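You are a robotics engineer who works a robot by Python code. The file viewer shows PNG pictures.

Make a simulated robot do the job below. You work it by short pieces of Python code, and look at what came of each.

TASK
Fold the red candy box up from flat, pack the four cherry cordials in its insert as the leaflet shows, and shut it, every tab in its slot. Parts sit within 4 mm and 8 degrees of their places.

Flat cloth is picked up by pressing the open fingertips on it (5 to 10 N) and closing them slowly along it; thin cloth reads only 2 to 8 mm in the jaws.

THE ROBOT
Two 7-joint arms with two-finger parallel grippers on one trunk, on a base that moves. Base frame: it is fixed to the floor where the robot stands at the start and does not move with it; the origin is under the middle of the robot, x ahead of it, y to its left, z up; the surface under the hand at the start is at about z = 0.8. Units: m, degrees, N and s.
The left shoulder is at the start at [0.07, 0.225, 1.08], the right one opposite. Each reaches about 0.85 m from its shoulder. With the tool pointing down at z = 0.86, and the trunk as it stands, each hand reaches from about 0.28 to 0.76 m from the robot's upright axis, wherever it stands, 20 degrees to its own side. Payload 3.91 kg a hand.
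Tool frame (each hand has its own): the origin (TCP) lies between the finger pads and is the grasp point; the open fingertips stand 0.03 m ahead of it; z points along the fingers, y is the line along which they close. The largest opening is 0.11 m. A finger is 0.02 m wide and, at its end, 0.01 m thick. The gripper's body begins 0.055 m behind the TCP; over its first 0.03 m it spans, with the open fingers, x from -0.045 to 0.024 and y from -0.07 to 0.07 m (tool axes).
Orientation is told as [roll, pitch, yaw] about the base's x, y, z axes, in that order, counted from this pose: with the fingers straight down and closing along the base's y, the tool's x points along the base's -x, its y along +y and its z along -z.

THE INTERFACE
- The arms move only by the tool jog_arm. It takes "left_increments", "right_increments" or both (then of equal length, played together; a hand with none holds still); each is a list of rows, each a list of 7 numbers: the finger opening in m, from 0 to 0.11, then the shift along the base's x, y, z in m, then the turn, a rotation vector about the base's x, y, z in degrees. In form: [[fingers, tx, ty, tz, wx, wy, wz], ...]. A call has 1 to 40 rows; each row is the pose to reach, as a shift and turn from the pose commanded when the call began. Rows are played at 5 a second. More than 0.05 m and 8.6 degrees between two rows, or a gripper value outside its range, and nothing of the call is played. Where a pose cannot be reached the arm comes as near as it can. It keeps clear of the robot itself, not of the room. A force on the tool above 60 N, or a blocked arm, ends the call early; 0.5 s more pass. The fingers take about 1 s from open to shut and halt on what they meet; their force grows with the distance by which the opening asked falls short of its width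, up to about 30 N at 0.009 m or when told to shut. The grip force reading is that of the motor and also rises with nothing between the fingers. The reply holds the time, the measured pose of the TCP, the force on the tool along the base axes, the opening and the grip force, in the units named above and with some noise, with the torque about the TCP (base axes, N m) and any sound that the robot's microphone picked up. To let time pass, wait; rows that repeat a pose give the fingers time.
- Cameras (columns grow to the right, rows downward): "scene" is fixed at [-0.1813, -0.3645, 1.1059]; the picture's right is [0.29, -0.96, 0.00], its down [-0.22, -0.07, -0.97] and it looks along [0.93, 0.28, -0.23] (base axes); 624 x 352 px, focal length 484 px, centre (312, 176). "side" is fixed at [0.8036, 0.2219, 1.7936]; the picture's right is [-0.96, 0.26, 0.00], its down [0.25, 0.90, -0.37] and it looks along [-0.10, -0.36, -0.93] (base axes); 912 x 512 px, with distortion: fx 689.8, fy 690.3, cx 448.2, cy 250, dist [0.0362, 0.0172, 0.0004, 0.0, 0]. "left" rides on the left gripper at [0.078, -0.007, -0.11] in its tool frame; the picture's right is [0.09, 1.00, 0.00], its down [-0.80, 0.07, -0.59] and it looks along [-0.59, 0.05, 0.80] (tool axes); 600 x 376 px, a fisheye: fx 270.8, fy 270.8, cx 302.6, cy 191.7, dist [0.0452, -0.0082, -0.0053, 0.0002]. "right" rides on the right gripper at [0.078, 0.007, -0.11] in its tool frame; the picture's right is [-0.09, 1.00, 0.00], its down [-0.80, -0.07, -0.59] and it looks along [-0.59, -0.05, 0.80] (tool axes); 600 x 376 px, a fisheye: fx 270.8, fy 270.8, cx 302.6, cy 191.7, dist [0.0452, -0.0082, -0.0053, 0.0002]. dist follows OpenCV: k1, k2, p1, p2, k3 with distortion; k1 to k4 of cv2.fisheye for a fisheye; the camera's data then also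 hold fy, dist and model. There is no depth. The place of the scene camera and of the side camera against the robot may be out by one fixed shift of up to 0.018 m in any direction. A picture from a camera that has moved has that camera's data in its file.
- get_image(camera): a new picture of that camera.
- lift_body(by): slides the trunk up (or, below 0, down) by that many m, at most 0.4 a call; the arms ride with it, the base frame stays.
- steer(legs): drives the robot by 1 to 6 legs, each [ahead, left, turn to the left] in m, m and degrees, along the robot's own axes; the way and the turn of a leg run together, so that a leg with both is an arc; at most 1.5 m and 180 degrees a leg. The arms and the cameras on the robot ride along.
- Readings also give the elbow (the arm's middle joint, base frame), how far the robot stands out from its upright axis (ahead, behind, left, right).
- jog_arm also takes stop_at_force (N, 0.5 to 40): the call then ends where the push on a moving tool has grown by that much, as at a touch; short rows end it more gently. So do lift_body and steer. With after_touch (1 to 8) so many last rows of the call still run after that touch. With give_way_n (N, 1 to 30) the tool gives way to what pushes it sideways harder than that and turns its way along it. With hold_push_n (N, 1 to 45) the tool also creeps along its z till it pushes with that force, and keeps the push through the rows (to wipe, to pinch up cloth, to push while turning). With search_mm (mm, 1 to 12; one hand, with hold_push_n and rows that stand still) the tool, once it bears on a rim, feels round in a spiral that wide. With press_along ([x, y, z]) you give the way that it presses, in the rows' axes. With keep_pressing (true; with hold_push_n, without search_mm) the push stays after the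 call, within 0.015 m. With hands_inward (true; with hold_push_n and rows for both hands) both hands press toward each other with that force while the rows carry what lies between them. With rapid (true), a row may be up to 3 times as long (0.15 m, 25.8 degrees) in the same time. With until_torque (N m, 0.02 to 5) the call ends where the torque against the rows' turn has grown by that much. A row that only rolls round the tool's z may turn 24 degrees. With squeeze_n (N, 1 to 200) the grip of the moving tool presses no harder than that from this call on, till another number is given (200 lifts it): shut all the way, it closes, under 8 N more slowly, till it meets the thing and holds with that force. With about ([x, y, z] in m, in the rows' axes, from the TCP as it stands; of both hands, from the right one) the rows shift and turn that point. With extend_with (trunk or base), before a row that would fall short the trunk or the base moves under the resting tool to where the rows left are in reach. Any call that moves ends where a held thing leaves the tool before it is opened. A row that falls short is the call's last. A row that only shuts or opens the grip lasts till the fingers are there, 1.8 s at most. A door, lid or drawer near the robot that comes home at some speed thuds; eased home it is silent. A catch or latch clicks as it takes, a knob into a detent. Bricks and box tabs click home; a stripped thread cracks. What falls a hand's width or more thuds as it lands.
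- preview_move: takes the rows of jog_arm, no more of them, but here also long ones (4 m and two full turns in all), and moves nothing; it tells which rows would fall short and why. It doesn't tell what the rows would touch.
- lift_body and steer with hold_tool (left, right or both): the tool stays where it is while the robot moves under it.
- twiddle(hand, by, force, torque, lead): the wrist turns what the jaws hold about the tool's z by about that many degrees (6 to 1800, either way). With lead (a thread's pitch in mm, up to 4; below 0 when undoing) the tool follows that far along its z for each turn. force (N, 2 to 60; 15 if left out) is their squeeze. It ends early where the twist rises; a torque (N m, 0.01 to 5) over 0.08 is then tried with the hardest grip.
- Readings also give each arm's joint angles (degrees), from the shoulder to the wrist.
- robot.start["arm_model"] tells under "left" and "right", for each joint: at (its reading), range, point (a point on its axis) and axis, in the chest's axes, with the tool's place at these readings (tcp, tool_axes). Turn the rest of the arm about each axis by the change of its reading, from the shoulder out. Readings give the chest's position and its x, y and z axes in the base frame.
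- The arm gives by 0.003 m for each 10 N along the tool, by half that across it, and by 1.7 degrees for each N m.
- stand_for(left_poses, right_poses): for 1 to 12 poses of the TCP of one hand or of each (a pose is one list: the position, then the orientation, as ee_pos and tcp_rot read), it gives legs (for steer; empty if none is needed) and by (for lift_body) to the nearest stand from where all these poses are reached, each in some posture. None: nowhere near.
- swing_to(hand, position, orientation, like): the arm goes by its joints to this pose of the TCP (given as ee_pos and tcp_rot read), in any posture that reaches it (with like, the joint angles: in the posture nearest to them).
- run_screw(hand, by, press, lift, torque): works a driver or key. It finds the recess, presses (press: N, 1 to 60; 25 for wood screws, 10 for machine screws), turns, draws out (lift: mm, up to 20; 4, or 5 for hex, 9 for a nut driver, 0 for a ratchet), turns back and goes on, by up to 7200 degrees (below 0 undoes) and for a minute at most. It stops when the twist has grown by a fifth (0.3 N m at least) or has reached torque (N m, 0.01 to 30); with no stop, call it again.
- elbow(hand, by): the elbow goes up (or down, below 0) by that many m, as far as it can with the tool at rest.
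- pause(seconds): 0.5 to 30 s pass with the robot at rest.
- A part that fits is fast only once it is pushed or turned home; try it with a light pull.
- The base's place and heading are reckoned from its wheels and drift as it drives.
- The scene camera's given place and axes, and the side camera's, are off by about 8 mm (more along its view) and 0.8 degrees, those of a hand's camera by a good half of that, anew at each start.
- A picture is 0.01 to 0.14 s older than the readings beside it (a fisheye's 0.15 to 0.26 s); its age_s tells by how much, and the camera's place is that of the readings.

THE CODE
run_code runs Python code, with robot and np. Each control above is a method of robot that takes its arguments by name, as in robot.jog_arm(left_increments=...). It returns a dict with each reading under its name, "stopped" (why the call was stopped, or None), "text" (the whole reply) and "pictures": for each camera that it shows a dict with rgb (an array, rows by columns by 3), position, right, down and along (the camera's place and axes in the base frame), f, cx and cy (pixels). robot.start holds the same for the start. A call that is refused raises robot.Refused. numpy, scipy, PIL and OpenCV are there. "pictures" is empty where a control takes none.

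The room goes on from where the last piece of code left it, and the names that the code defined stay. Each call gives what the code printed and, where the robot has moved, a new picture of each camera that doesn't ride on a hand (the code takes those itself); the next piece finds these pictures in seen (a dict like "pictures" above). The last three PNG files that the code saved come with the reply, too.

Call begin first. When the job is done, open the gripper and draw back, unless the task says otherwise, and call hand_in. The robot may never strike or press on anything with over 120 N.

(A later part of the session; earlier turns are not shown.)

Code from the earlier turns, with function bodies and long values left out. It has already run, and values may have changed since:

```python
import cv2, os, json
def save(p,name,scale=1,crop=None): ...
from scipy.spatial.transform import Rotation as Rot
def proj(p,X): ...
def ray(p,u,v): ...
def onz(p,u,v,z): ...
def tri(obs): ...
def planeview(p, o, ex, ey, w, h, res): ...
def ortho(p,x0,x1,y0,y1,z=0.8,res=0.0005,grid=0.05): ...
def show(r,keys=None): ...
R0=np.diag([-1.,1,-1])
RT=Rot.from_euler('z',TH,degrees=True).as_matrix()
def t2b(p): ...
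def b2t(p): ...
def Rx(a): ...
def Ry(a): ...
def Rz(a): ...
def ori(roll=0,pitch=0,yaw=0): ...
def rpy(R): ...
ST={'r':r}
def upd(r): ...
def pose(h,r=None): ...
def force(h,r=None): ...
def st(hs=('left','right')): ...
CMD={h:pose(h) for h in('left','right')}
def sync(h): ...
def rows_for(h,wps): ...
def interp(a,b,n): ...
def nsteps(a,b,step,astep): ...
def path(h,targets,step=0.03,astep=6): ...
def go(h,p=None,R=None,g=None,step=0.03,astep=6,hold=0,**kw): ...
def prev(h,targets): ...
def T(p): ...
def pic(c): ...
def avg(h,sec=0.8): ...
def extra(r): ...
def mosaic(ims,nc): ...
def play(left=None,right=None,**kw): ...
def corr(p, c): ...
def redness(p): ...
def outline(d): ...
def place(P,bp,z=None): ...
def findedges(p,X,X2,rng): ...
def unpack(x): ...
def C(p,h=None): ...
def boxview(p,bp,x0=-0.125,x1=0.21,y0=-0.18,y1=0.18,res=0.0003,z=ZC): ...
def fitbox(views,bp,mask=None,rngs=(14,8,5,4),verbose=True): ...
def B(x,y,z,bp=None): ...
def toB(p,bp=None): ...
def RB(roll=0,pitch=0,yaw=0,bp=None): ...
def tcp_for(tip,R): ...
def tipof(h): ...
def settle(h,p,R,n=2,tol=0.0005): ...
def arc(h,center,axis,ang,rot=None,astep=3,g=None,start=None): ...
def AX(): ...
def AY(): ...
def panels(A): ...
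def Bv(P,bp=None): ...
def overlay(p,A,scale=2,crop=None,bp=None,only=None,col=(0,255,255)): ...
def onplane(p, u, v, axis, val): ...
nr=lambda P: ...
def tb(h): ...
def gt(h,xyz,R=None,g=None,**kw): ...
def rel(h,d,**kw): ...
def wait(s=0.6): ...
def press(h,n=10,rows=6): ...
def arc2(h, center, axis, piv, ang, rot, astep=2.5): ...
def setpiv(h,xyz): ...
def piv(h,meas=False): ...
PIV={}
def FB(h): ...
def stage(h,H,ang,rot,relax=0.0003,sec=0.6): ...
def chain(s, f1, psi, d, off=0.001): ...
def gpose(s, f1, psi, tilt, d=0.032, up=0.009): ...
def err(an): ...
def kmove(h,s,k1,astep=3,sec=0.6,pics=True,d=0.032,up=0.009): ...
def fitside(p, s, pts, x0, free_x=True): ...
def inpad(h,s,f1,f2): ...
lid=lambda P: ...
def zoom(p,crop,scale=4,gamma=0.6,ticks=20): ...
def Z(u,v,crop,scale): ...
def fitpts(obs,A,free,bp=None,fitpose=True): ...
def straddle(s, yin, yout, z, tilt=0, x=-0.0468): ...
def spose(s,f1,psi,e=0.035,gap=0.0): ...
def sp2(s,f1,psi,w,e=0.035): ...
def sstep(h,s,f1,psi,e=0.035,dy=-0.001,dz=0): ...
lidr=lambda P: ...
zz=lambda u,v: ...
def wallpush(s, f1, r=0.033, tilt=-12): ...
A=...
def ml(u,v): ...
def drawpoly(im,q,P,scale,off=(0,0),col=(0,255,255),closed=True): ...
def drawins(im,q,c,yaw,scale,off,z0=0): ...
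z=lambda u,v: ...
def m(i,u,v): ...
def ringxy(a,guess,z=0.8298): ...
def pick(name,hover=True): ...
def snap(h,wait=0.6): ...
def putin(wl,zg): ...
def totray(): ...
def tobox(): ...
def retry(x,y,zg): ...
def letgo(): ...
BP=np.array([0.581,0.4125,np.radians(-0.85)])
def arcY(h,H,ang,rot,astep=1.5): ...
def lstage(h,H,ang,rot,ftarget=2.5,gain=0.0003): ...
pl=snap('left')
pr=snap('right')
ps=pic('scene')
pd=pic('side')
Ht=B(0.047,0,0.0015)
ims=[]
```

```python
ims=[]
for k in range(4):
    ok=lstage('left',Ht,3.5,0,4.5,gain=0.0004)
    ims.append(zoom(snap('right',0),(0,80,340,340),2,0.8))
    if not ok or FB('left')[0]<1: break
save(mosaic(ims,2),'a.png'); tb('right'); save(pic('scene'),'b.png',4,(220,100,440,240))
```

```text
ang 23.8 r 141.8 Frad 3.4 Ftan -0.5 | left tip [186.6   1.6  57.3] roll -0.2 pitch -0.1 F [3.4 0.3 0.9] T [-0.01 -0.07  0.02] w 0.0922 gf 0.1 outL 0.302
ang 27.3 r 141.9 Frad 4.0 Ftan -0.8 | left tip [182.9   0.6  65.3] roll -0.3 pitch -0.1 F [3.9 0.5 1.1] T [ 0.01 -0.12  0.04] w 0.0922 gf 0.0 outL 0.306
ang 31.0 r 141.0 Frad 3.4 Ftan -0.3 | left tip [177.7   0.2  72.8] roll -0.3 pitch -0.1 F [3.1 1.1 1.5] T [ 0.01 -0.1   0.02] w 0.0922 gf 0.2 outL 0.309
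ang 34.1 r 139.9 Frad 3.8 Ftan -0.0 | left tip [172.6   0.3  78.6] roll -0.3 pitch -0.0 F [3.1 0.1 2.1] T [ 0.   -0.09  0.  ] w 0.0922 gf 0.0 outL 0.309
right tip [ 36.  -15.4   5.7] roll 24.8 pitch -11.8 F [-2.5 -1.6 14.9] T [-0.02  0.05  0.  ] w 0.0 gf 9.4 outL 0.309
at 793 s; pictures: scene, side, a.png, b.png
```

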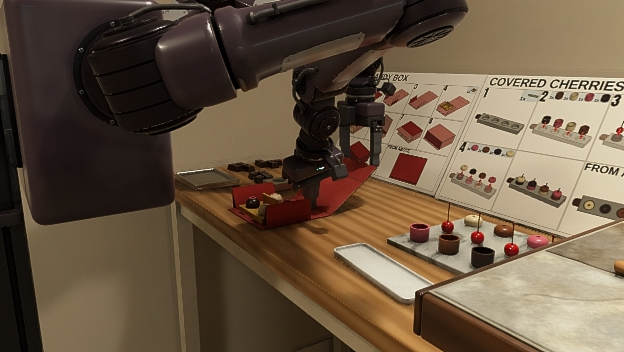

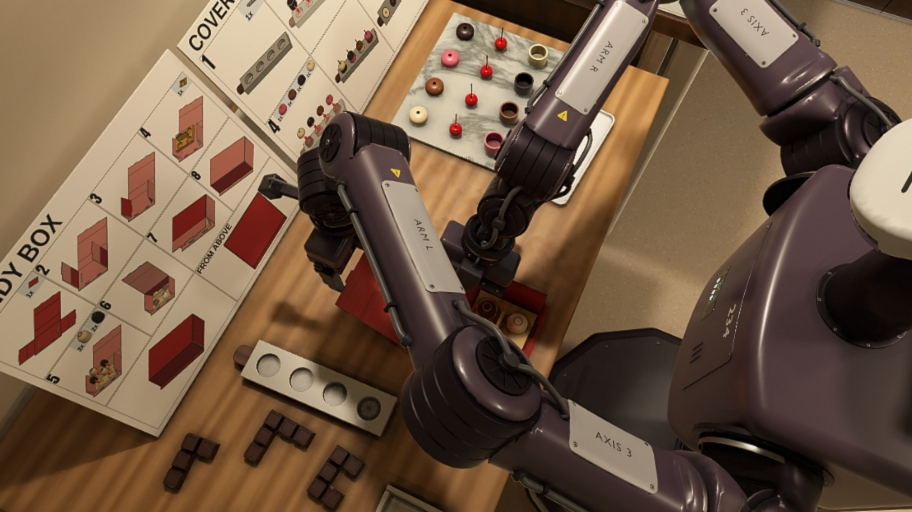

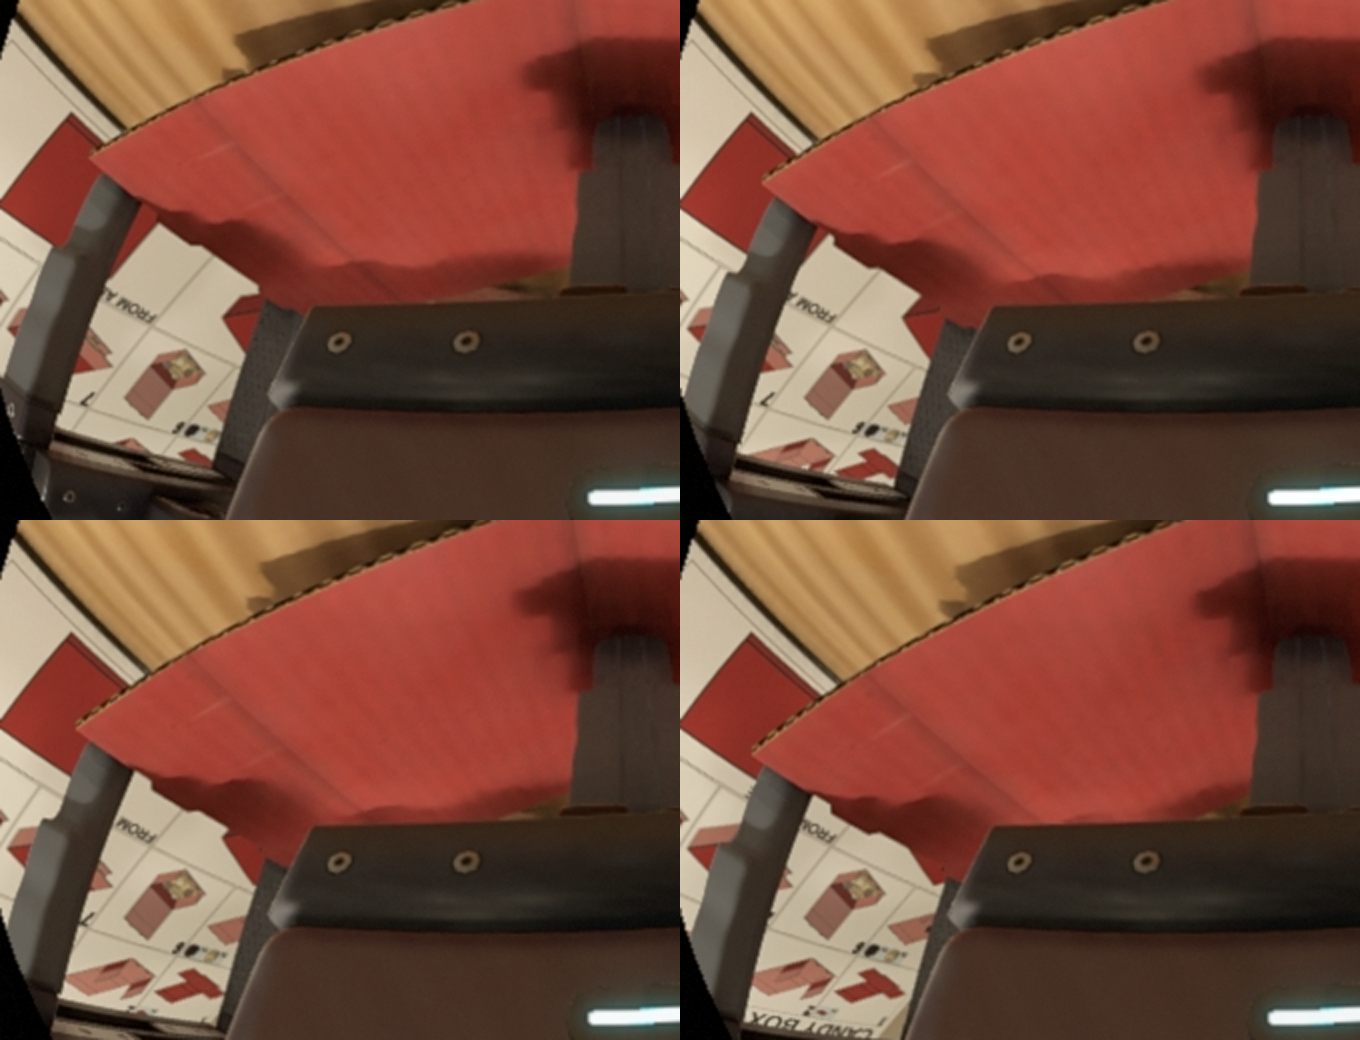

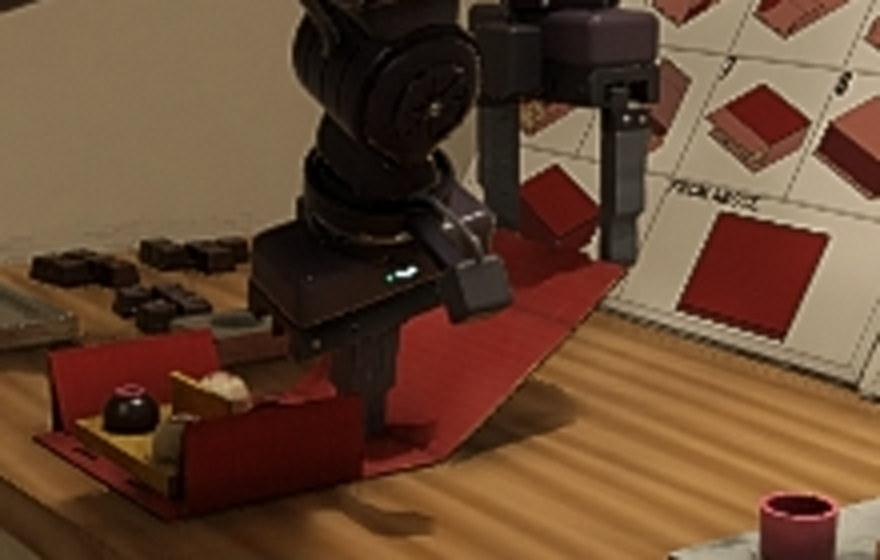

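```python
ims=[]
for tgt in [(0.165,0,0.081),(0.156,0,0.086),(0.145,0,0.092)]:
    r=gt('left',tgt,step=0.002); wait(0.7); tb('left')
    ims.append(zoom(pic('scene'),(220,110,420,240),3,0.8))
    if r.get('stopped') or r['short']: break
ims.append(cv2.resize(snap('right',0)['rgb'],(600,390)))
save(mosaic(ims,2),'a.png'); tb('right')
```

```text
left tip [166.    0.5  82.3] roll -0.2 pitch -0.2 F [ 5.3 -0.9  3.8] T [-0.02 -0.1   0.04] w 0.0922 gf 0.1 outL 0.316
left tip [154.8   0.8  87.1] roll -0.2 pitch -0.0 F [ 2.6 -0.8  1.9] T [-0.04  0.    0.06] w 0.0922 gf 0.0 outL 0.323
left tip [143.5  -0.6  92.3] roll -0.2 pitch -0.0 F [0.6 0.4 0.4] T [0.02 0.03 0.  ] w 0.0922 gf 0.0 outL 0.331
right tip [ 36.  -15.4   5.7] roll 24.8 pitch -11.8 F [-2.4 -2.  15. ] T [-0.02  0.07  0.02] w 0.0 gf 9.5 outL 0.331
at 800 s; pictures: scene, side, a.png
```

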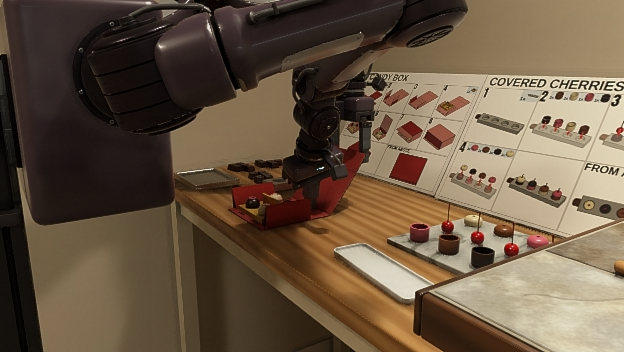

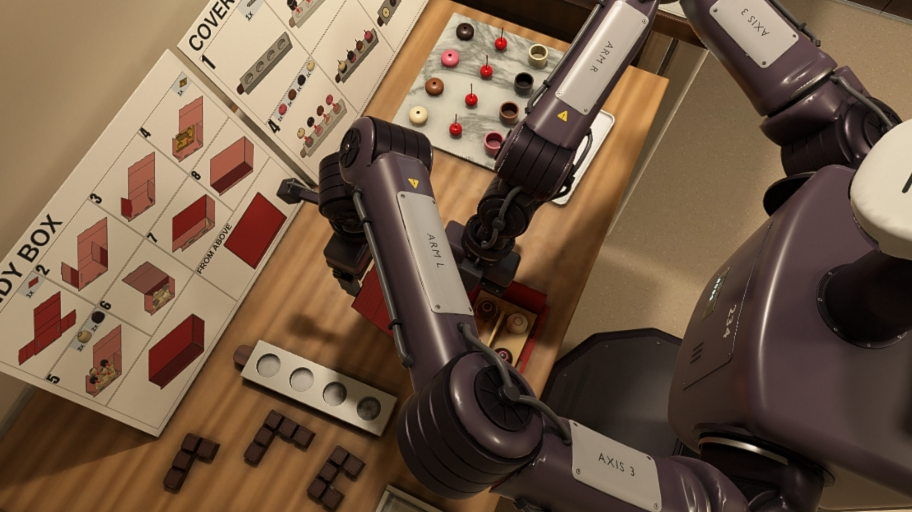

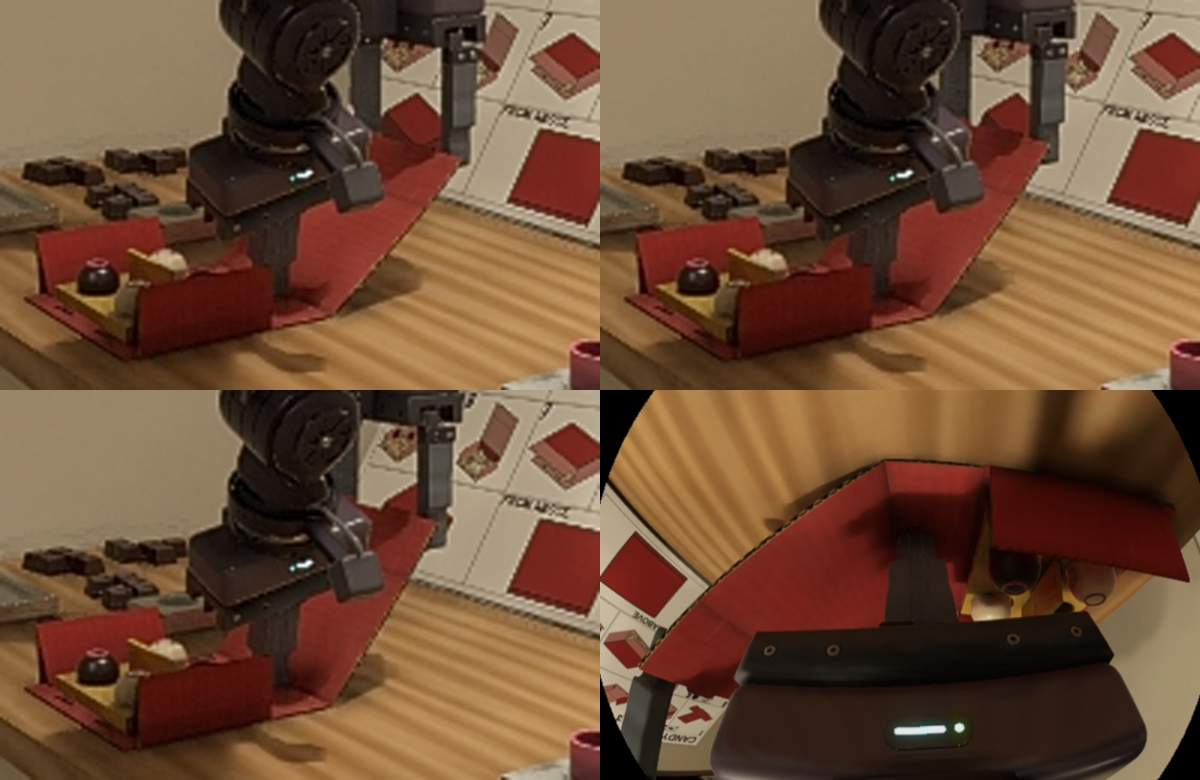

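```python
r=gt('left',(0.130,0,0.098),step=0.002); wait(0.7); tb('left'); tb('right')
p=snap('right',0); A.update(b=0,t=58,f=3)
save(overlay(p,A,2),'a.png'); ps=pic('scene'); save(overlay(ps,A,5,(220,110,420,240)),'b.png')
```

```text
left tip [127.6   0.4  98.2] roll -0.2 pitch 0.1 F [1.9 0.9 1.4] T [-0.04 -0.02 -0.01] w 0.0924 gf 0.1 outL 0.337
right tip [ 35.9 -15.3   5.7] roll 24.8 pitch -11.8 F [-3.4 -1.  14.4] T [0.03 0.08 0.  ] w 0.0 gf 9.4 outL 0.337
at 803 s; pictures: scene, side, a.png, b.png
```

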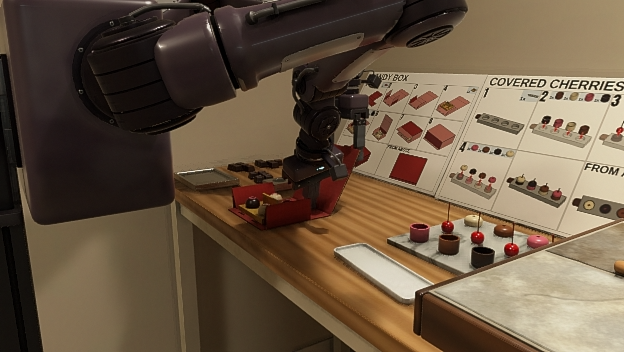

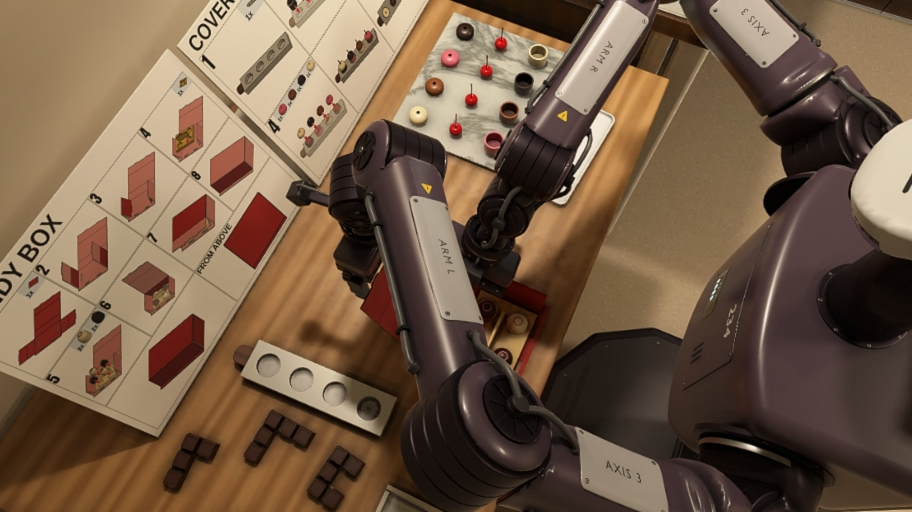

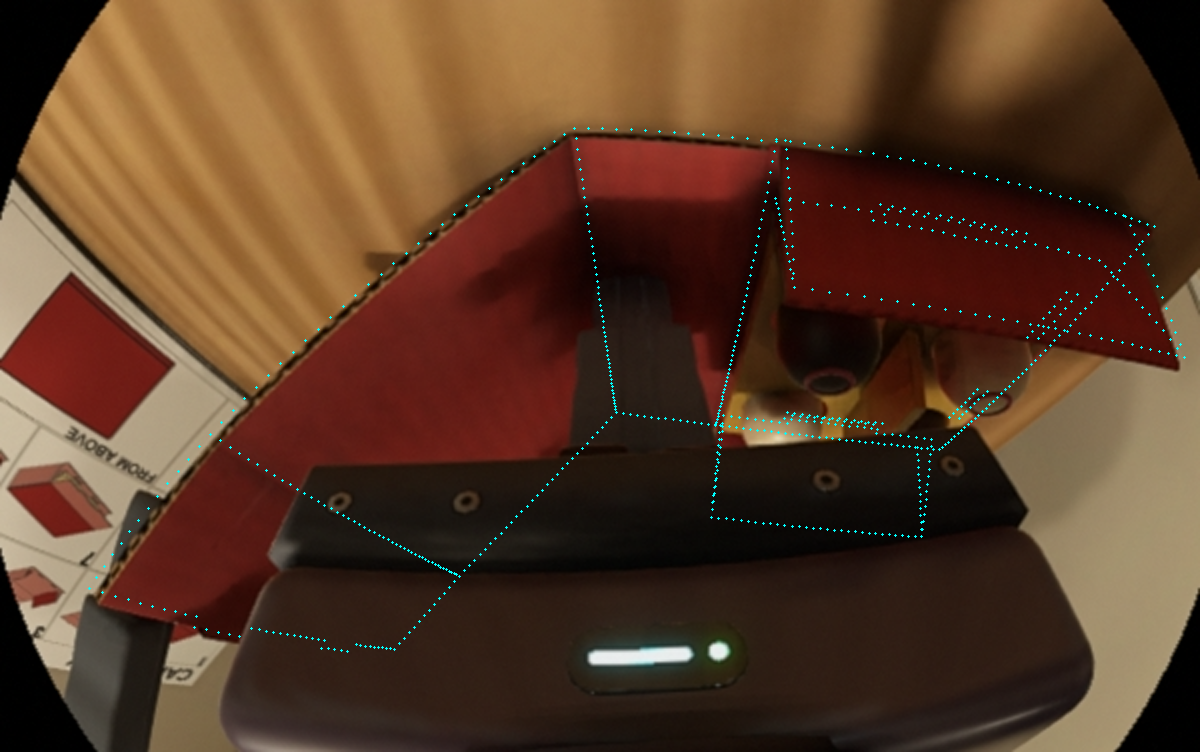

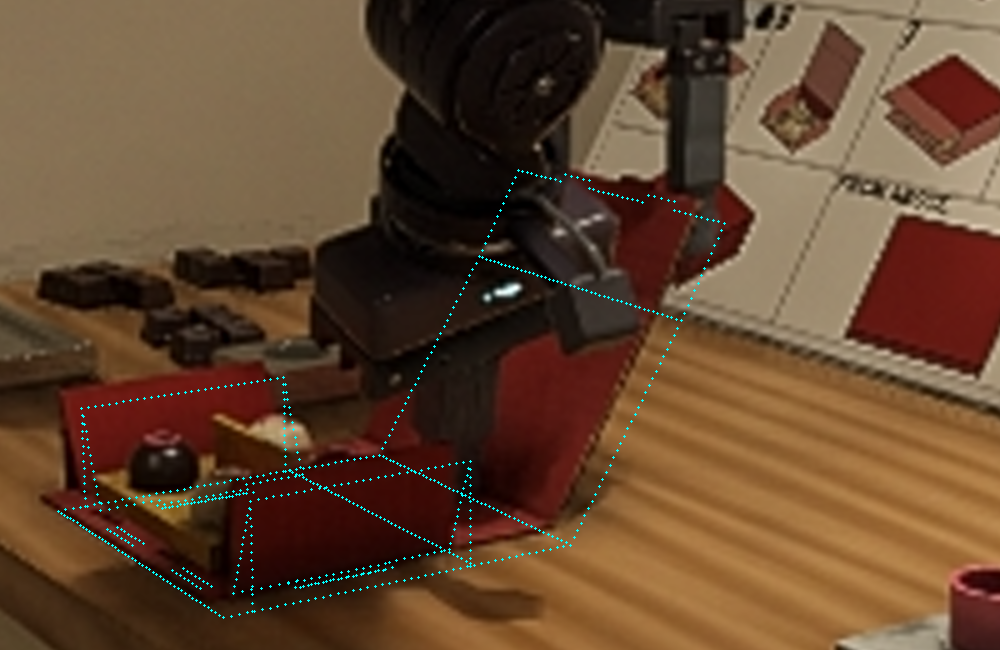

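```python
w=path('left',[(tcp_for(B(*t),CMD['left'][1]),) for t in [(0.150,0,0.082),(0.170,0,0.062),(0.186,0,0.042),(0.196,0,0.030)]],step=0.005)
r=play(left=w); wait(1.0); tb('left'); tb('right')
p=snap('right',0); A.update(b=0,t=26,f=0)
save(overlay(p,A,2),'a.png'); ps=pic('scene'); save(zoom(ps,(220,110,420,240),5,0.8),'b.png')
```

```text
left tip [194.6  -0.9  29.8] roll -0.2 pitch -0.0 F [ 0.1 -1.2 -1.1] T [ 0.01 -0.03 -0.02] w 0.0925 gf 0.1 outL 0.291
right tip [ 36.  -15.3   5.7] roll 24.8 pitch -11.7 F [-1.9 -1.6 14.4] T [ 0.02  0.03 -0.07] w 0.0 gf 9.6 outL 0.291
at 809 s; pictures: scene, side, a.png, b.png
```

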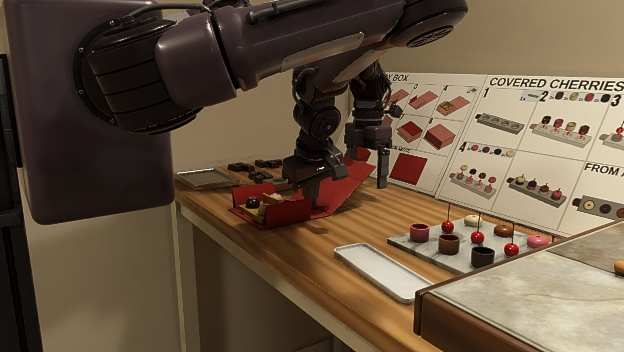

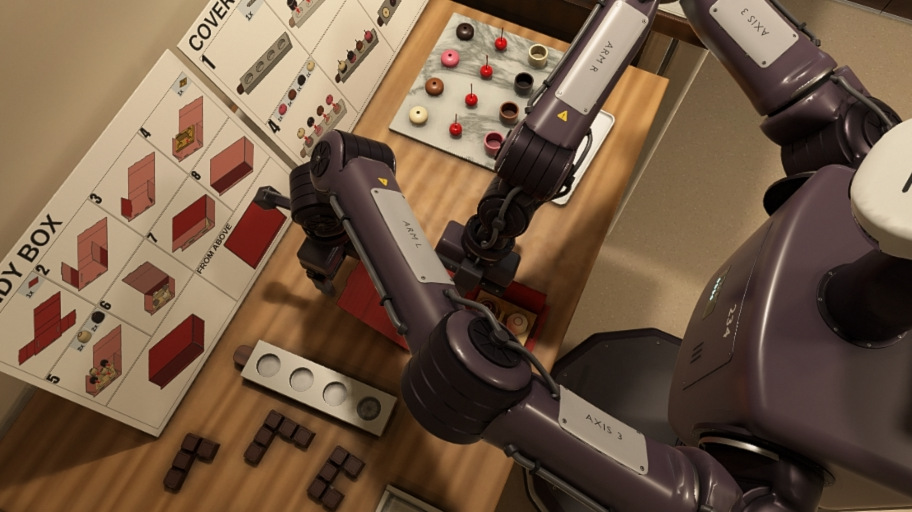

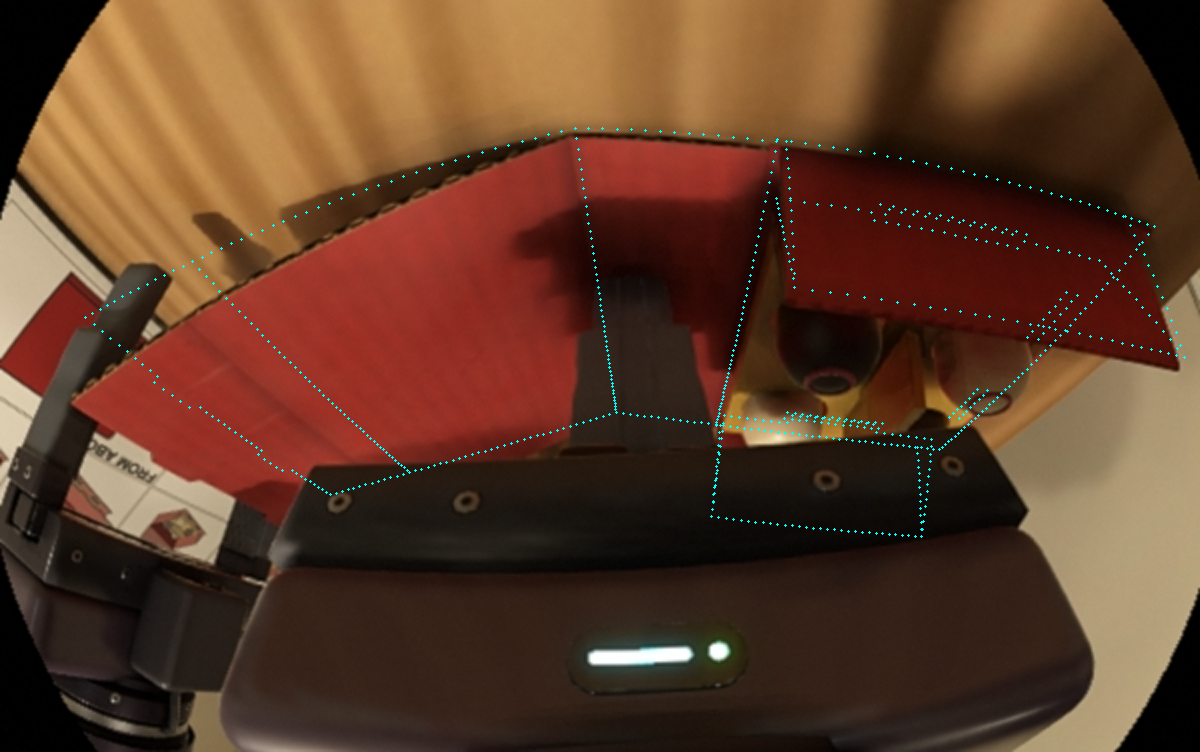

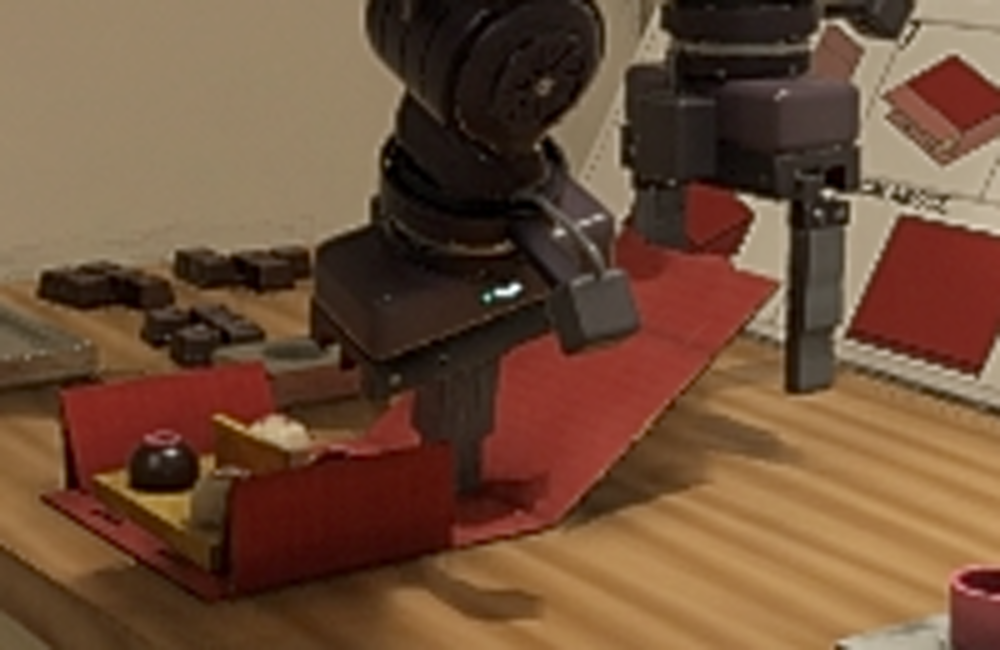

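```python
print({k:v for k,v in ST['r'].items() if k not in('text','pictures')})
gt('left',(0.195,0,0.075))
r=gt('right',(0.030,-0.024,0.03),step=0.008); r=gt('right',(0.0,-0.045,0.085),step=0.02); tb('right')
p=snap('right'); A.update(b=0,t=37,f=0); save(overlay(p,A,2),'a.png')
```

```text
{'stopped': None, 't': 808.8, 'left_ee_pos': [0.8569, -0.1854, 0.8603], 'left_tcp_rot': [0.2, 0.0, 139.2], 'left_ft_force': [-0.7, -1.0, -1.1], 'left_mean force': [0.2, -0.07, -0.03], 'left_torque': [-0.01, -0.03, -0.02], 'left_grip_width': 0.0925, 'left_grasp_force': 0.1, 'left_joint angles': [112.3, 0.2, -130.2, 58.2, -66.4, 39.6, -32.4], 'left_elbow': [0.7599, 0.0981, 1.1834], 'right_ee_pos': [0.7151, -0.0983, 0.833], 'right_tcp_rot': [-12.8, -23.8, 54.3], 'right_ft_force': [-2.5, 0.0, 14.4], 'right_mean force': [-2.34, 0.22, 14.27], 'right_still pressing with': 15, 'right_torque': [0.04, 0.01, -0.07], 'right_grip_width': 0.0, 'right_grasp_force': 9.6, 'right_joint angles': [109.3, 25.9, -113.5, 114.2, -44.7, -0.9, 86.9], 'right_elbow': [0.3921, -0.315, 1.1683], 'trunk travel left (down, up)': [-0.577, 0.363], 'robot x, y, heading': [0.3558, 0.1617, -40.1], 'stands out': [0.712, 0.265, 0.291, 0.411], 'chest position': [0.3583, 0.1596, 1.0818], 'chest axes': [[0.7661, -0.6427, -0.0032], [0.6427, 0.7661, 0.0007], [0.002, -0.0026, 1.0]]}
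right tip [  0.7 -45.8  77.4] roll 24.6 pitch -11.6 F [-0.4 -0.3  0.6] T [0.04 0.03 0.  ] w 0.0 gf 9.2 outL 0.291
at 813 s; pictures: scene, side, a.png
```

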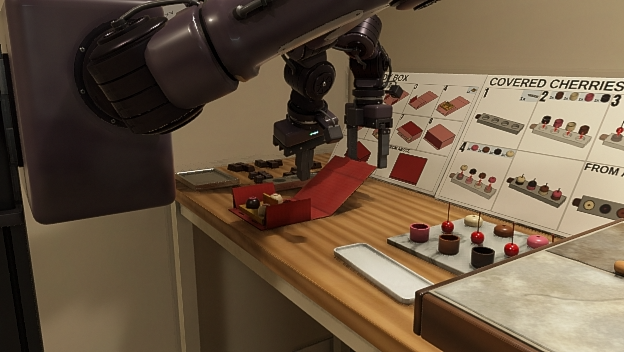

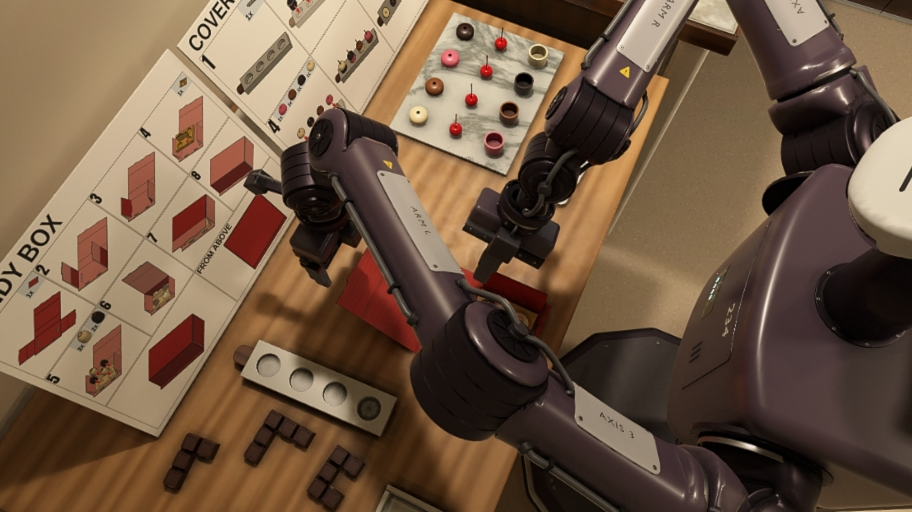

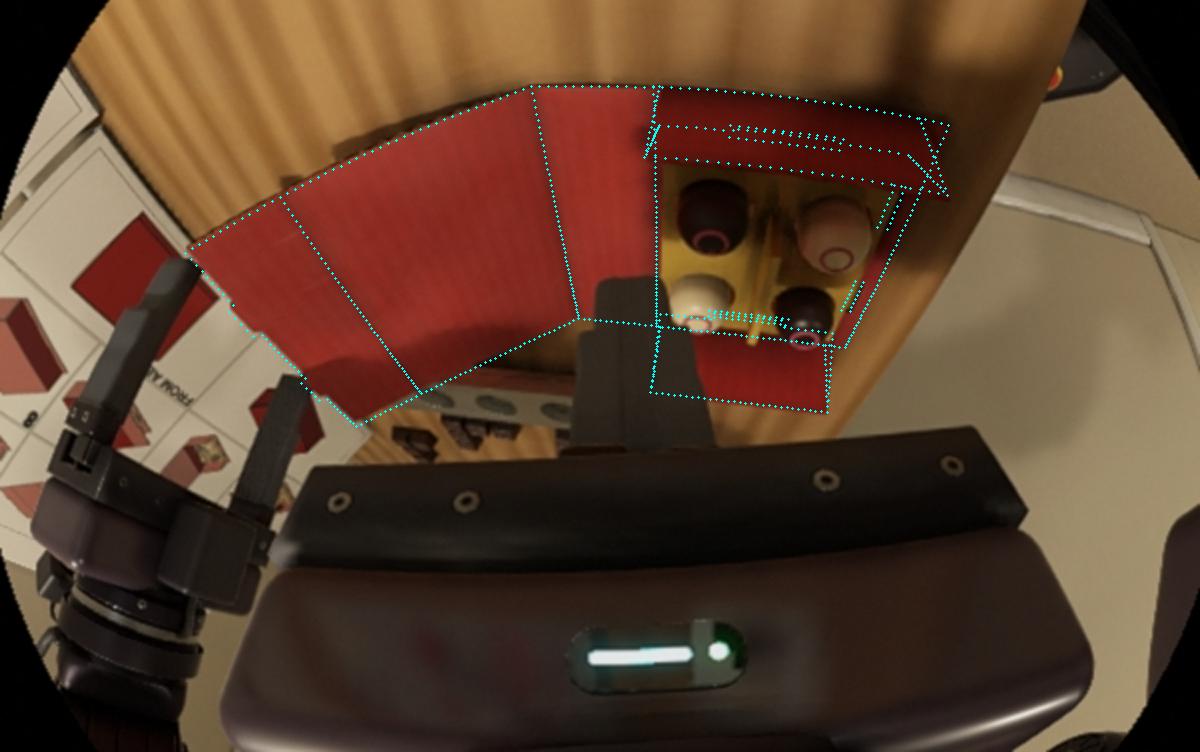

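```python
for n,(u,v) in dict(br=(710,240),fr=(835,258),bl=(698,322),fl=(803,338)).items():
    print(n,np.round(onplane(p,u/2-0.25,v/2-0.25,2,0.032),1))
print('fin',np.round(onplane(p,763/2,215/2,2,0.033),1),np.round(onplane(p,752/2,343/2,2,0.033),1))
def bpose(tip,R):
    return t2b(tcp_for(B(*tip),R)).tolist()+Rot.from_matrix(RT@R@R0.T).as_euler('xyz',degrees=True).tolist()
def sf(L,R_):
    kw={}
    if L: kw['left_poses']=[bpose(*x) for x in L]
    if R_: kw['right_poses']=[bpose(*x) for x in R_]
    r=robot.stand_for(**kw); return r
for pit in(-30,-45,-60):
    r=sf(None,[((-0.062,0,0.02),RB(0,pit,180))]); print(pit,{k:v for k,v in r.items() if k in('legs','by')} if isinstance(r,dict) else r)
r=sf([((0.175,0,0.06),RB(0,0,-180)),((0.0,0,0.08),RB(0,0,-180))],[((-0.062,0,0.02),RB(0,-55,180))]); print(r['text'] if isinstance(r,dict) else r)
save(zoom(p,(300,50,480,220),6,0.6),'a.png')
```

```text
br [-22.  -28.5  32. ]
fr [-70.  -26.6  32. ]
bl [-20.6  24.6  32. ]
fl [-69.6  28.   32. ]
fin [-39.7 -44.6  33. ] [-47.1  35.7  33. ]
-30 {'legs': [], 'by': 0.0}
-45 {'legs': [], 'by': 0.1}
-60 {'legs': [], 'by': 0.1}
legs: [[0.0, 0.0, -15.0]]
by: 0.1
at 813 s; pictures: scene, side, a.png
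```

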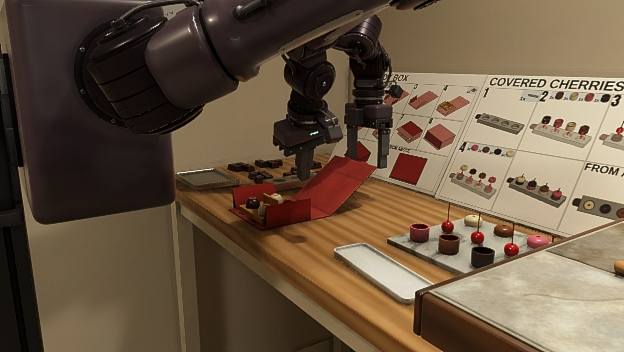

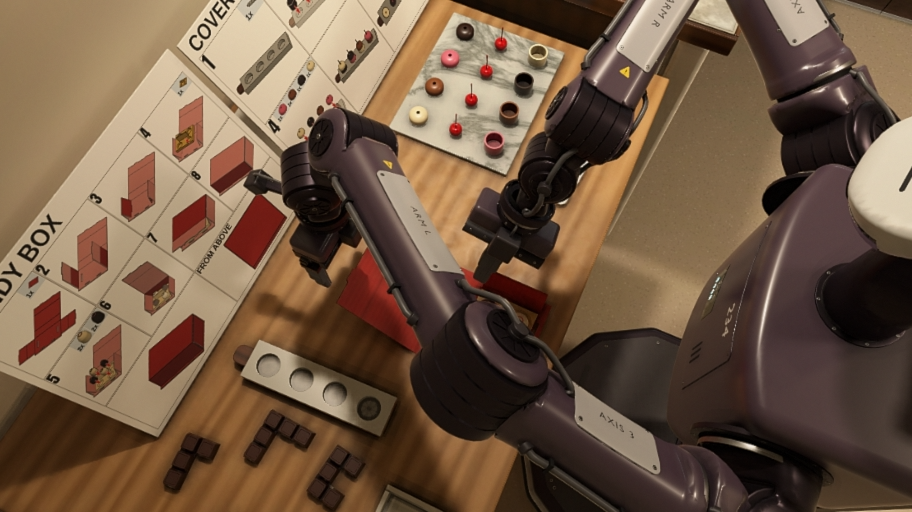

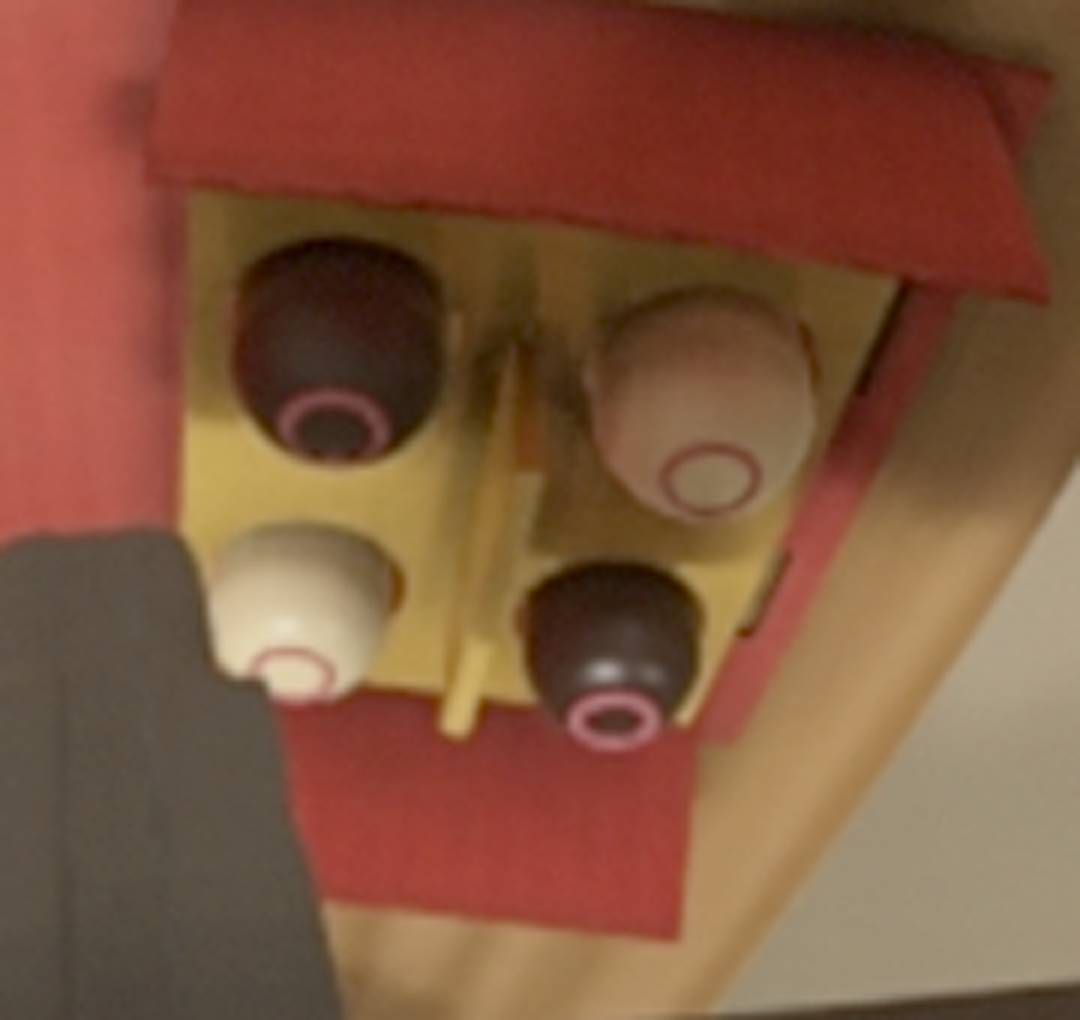

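```python
def MF(h):
    r=ST['r']; k=h+'_mean force'
    return Rz(-np.degrees(BP[2]))@b2t(r[k] if k in r else r[h+'_ft_force'])
Rr=RB(32,0,90)
prev('right',[(tcp_for(B(-0.062,-0.078,0.07),Rr),Rr),(tcp_for(B(-0.062,-0.078,0.043),Rr),Rr)])
r=gt('right',(-0.062,-0.078,0.075),Rr,0.024,step=0.015)
r=gt('right',(-0.062,-0.078,0.052),step=0.008); settle('right',*CMD['right']); wait(1.0); tb('right'); F0r=MF('right'); print(F0r)
p=snap('right',0); save(overlay(p,A,2),'a.png'); save(zoom(pic('scene'),(220,110,420,240),5,0.7),'b.png')
```

```text
preview: every row is in reach
right tip [-62.4 -77.9  50.7] roll 32.2 pitch -0.1 F [ 0.1 -0.3 -0.9] T [-0.02 -0.01  0.01] w 0.0239 gf 0.0 outL 0.29
[ 0.26065485  0.17250811 -0.04      ]
at 819 s; pictures: scene, side, a.png, b.png
```

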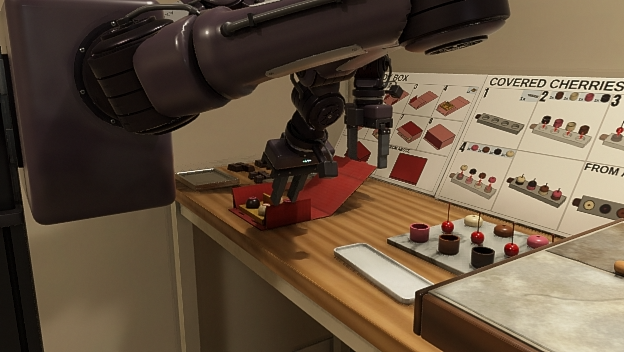

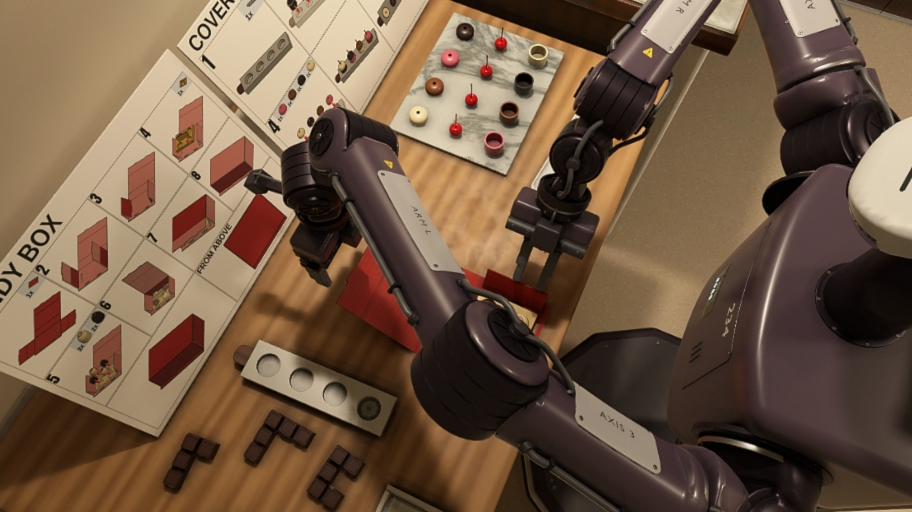

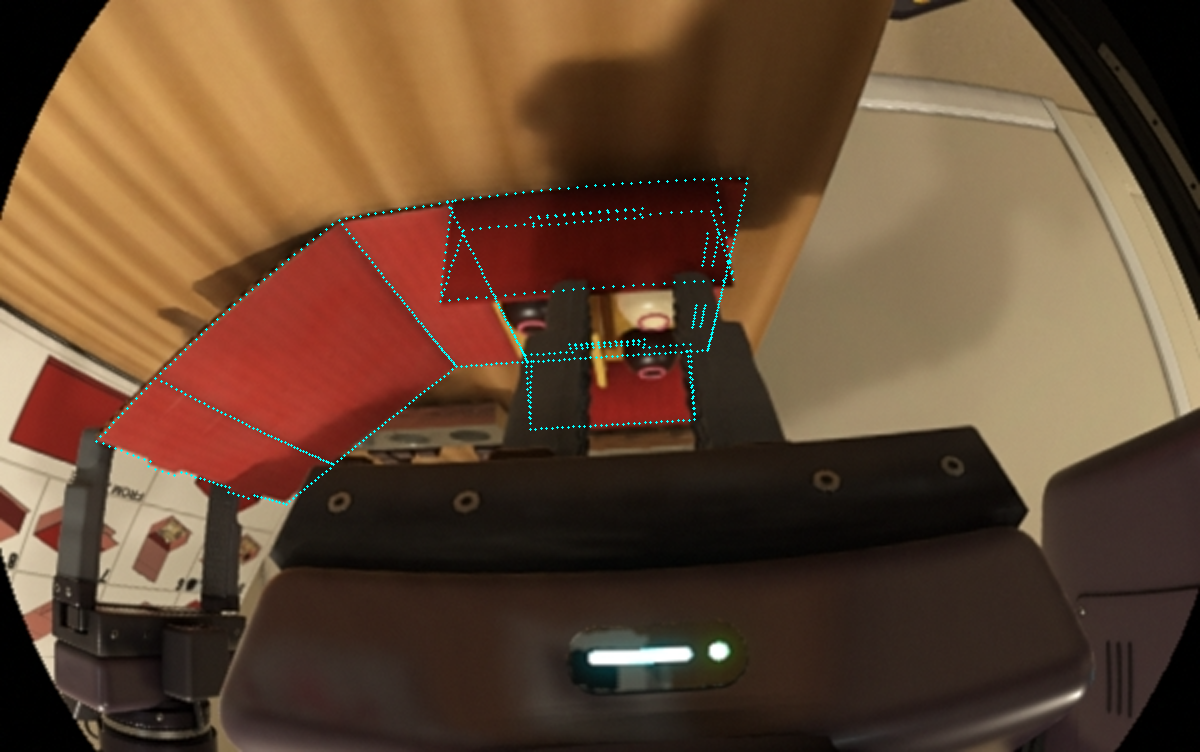

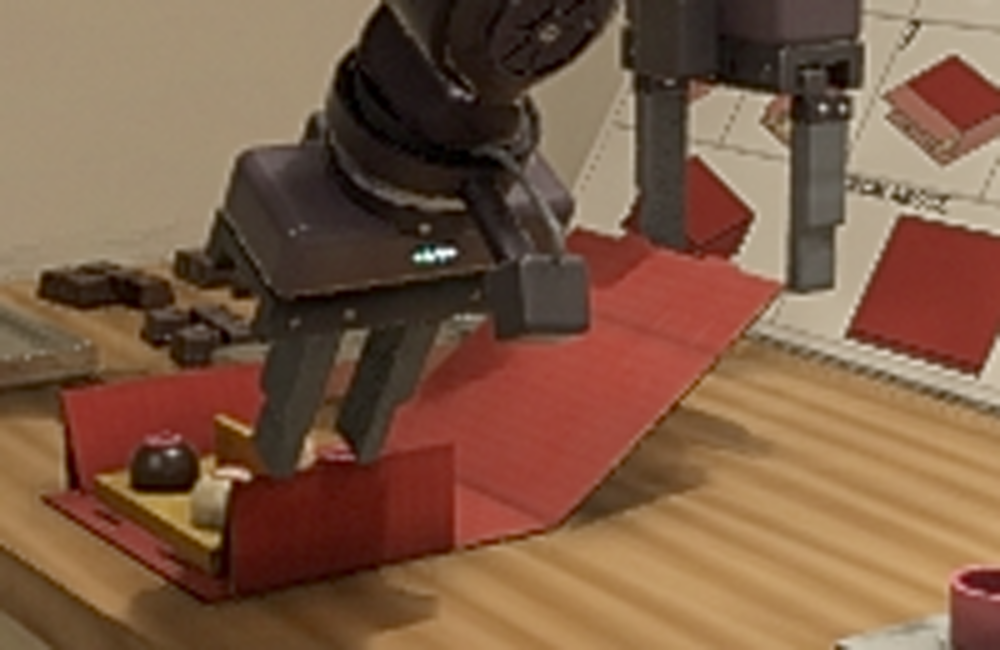

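```python
r=gt('right',(-0.062,-0.0775,0.038),step=0.001,stop_at_force=2.5); wait(1.0); tb('right'); print(np.round(MF('right'),1))
p=snap('right',0); save(overlay(p,A,3,(180,60,420,240)),'a.png')
```

```text
STOPPED: stopped in row 13 (right hand): the force on the tool changed by as much as was asked; the commanded pose now 
right tip [-62.7 -77.2  41.1] roll 32.3 pitch -0.1 F [1.6 0.9 1.3] T [-0.01 -0.02  0.  ] w 0.0239 gf 0.1 outL 0.29
[ 0.8 -0.3  0.7]
at 823 s; pictures: scene, side, a.png
```

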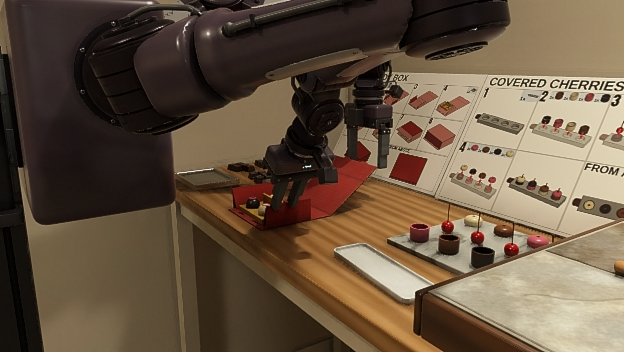

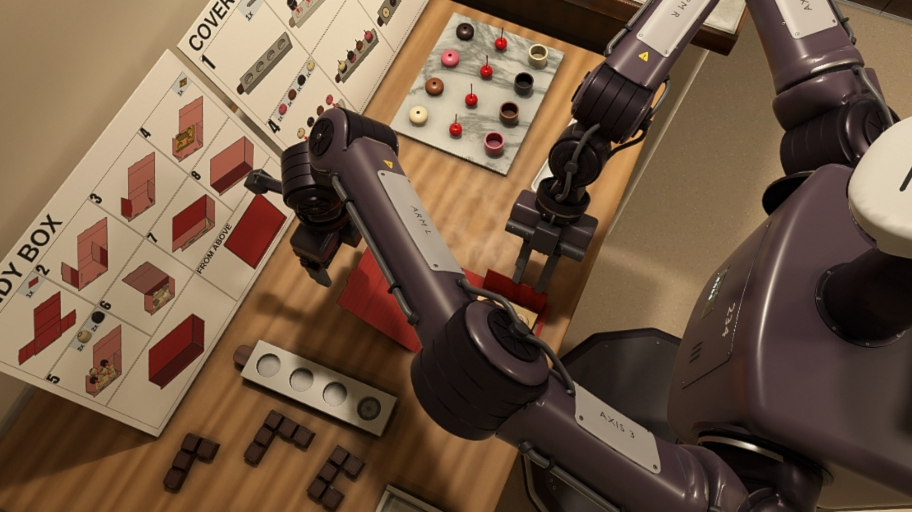

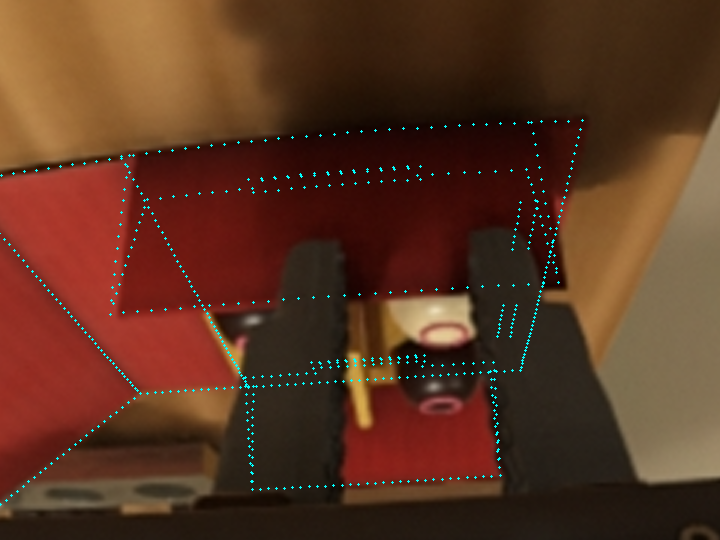

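```python
r=press('right',6,rows=8); wait(0.8); tb('right'); print(np.round(MF('right'),1))
p=snap('right',0); save(overlay(p,A,3,(180,60,420,240)),'a.png'); save(zoom(pic('scene'),(220,110,420,240),5,0.7),'b.png')
```

```text
right tip [-61.9 -77.2  40.9] roll 32.6 pitch -0.1 F [-0.6  0.4  5.1] T [0.14 0.   0.  ] w 0.0239 gf 0.0 outL 0.29
[-0.4 -0.1  6.3]
at 825 s; pictures: scene, side, a.png, b.png
```

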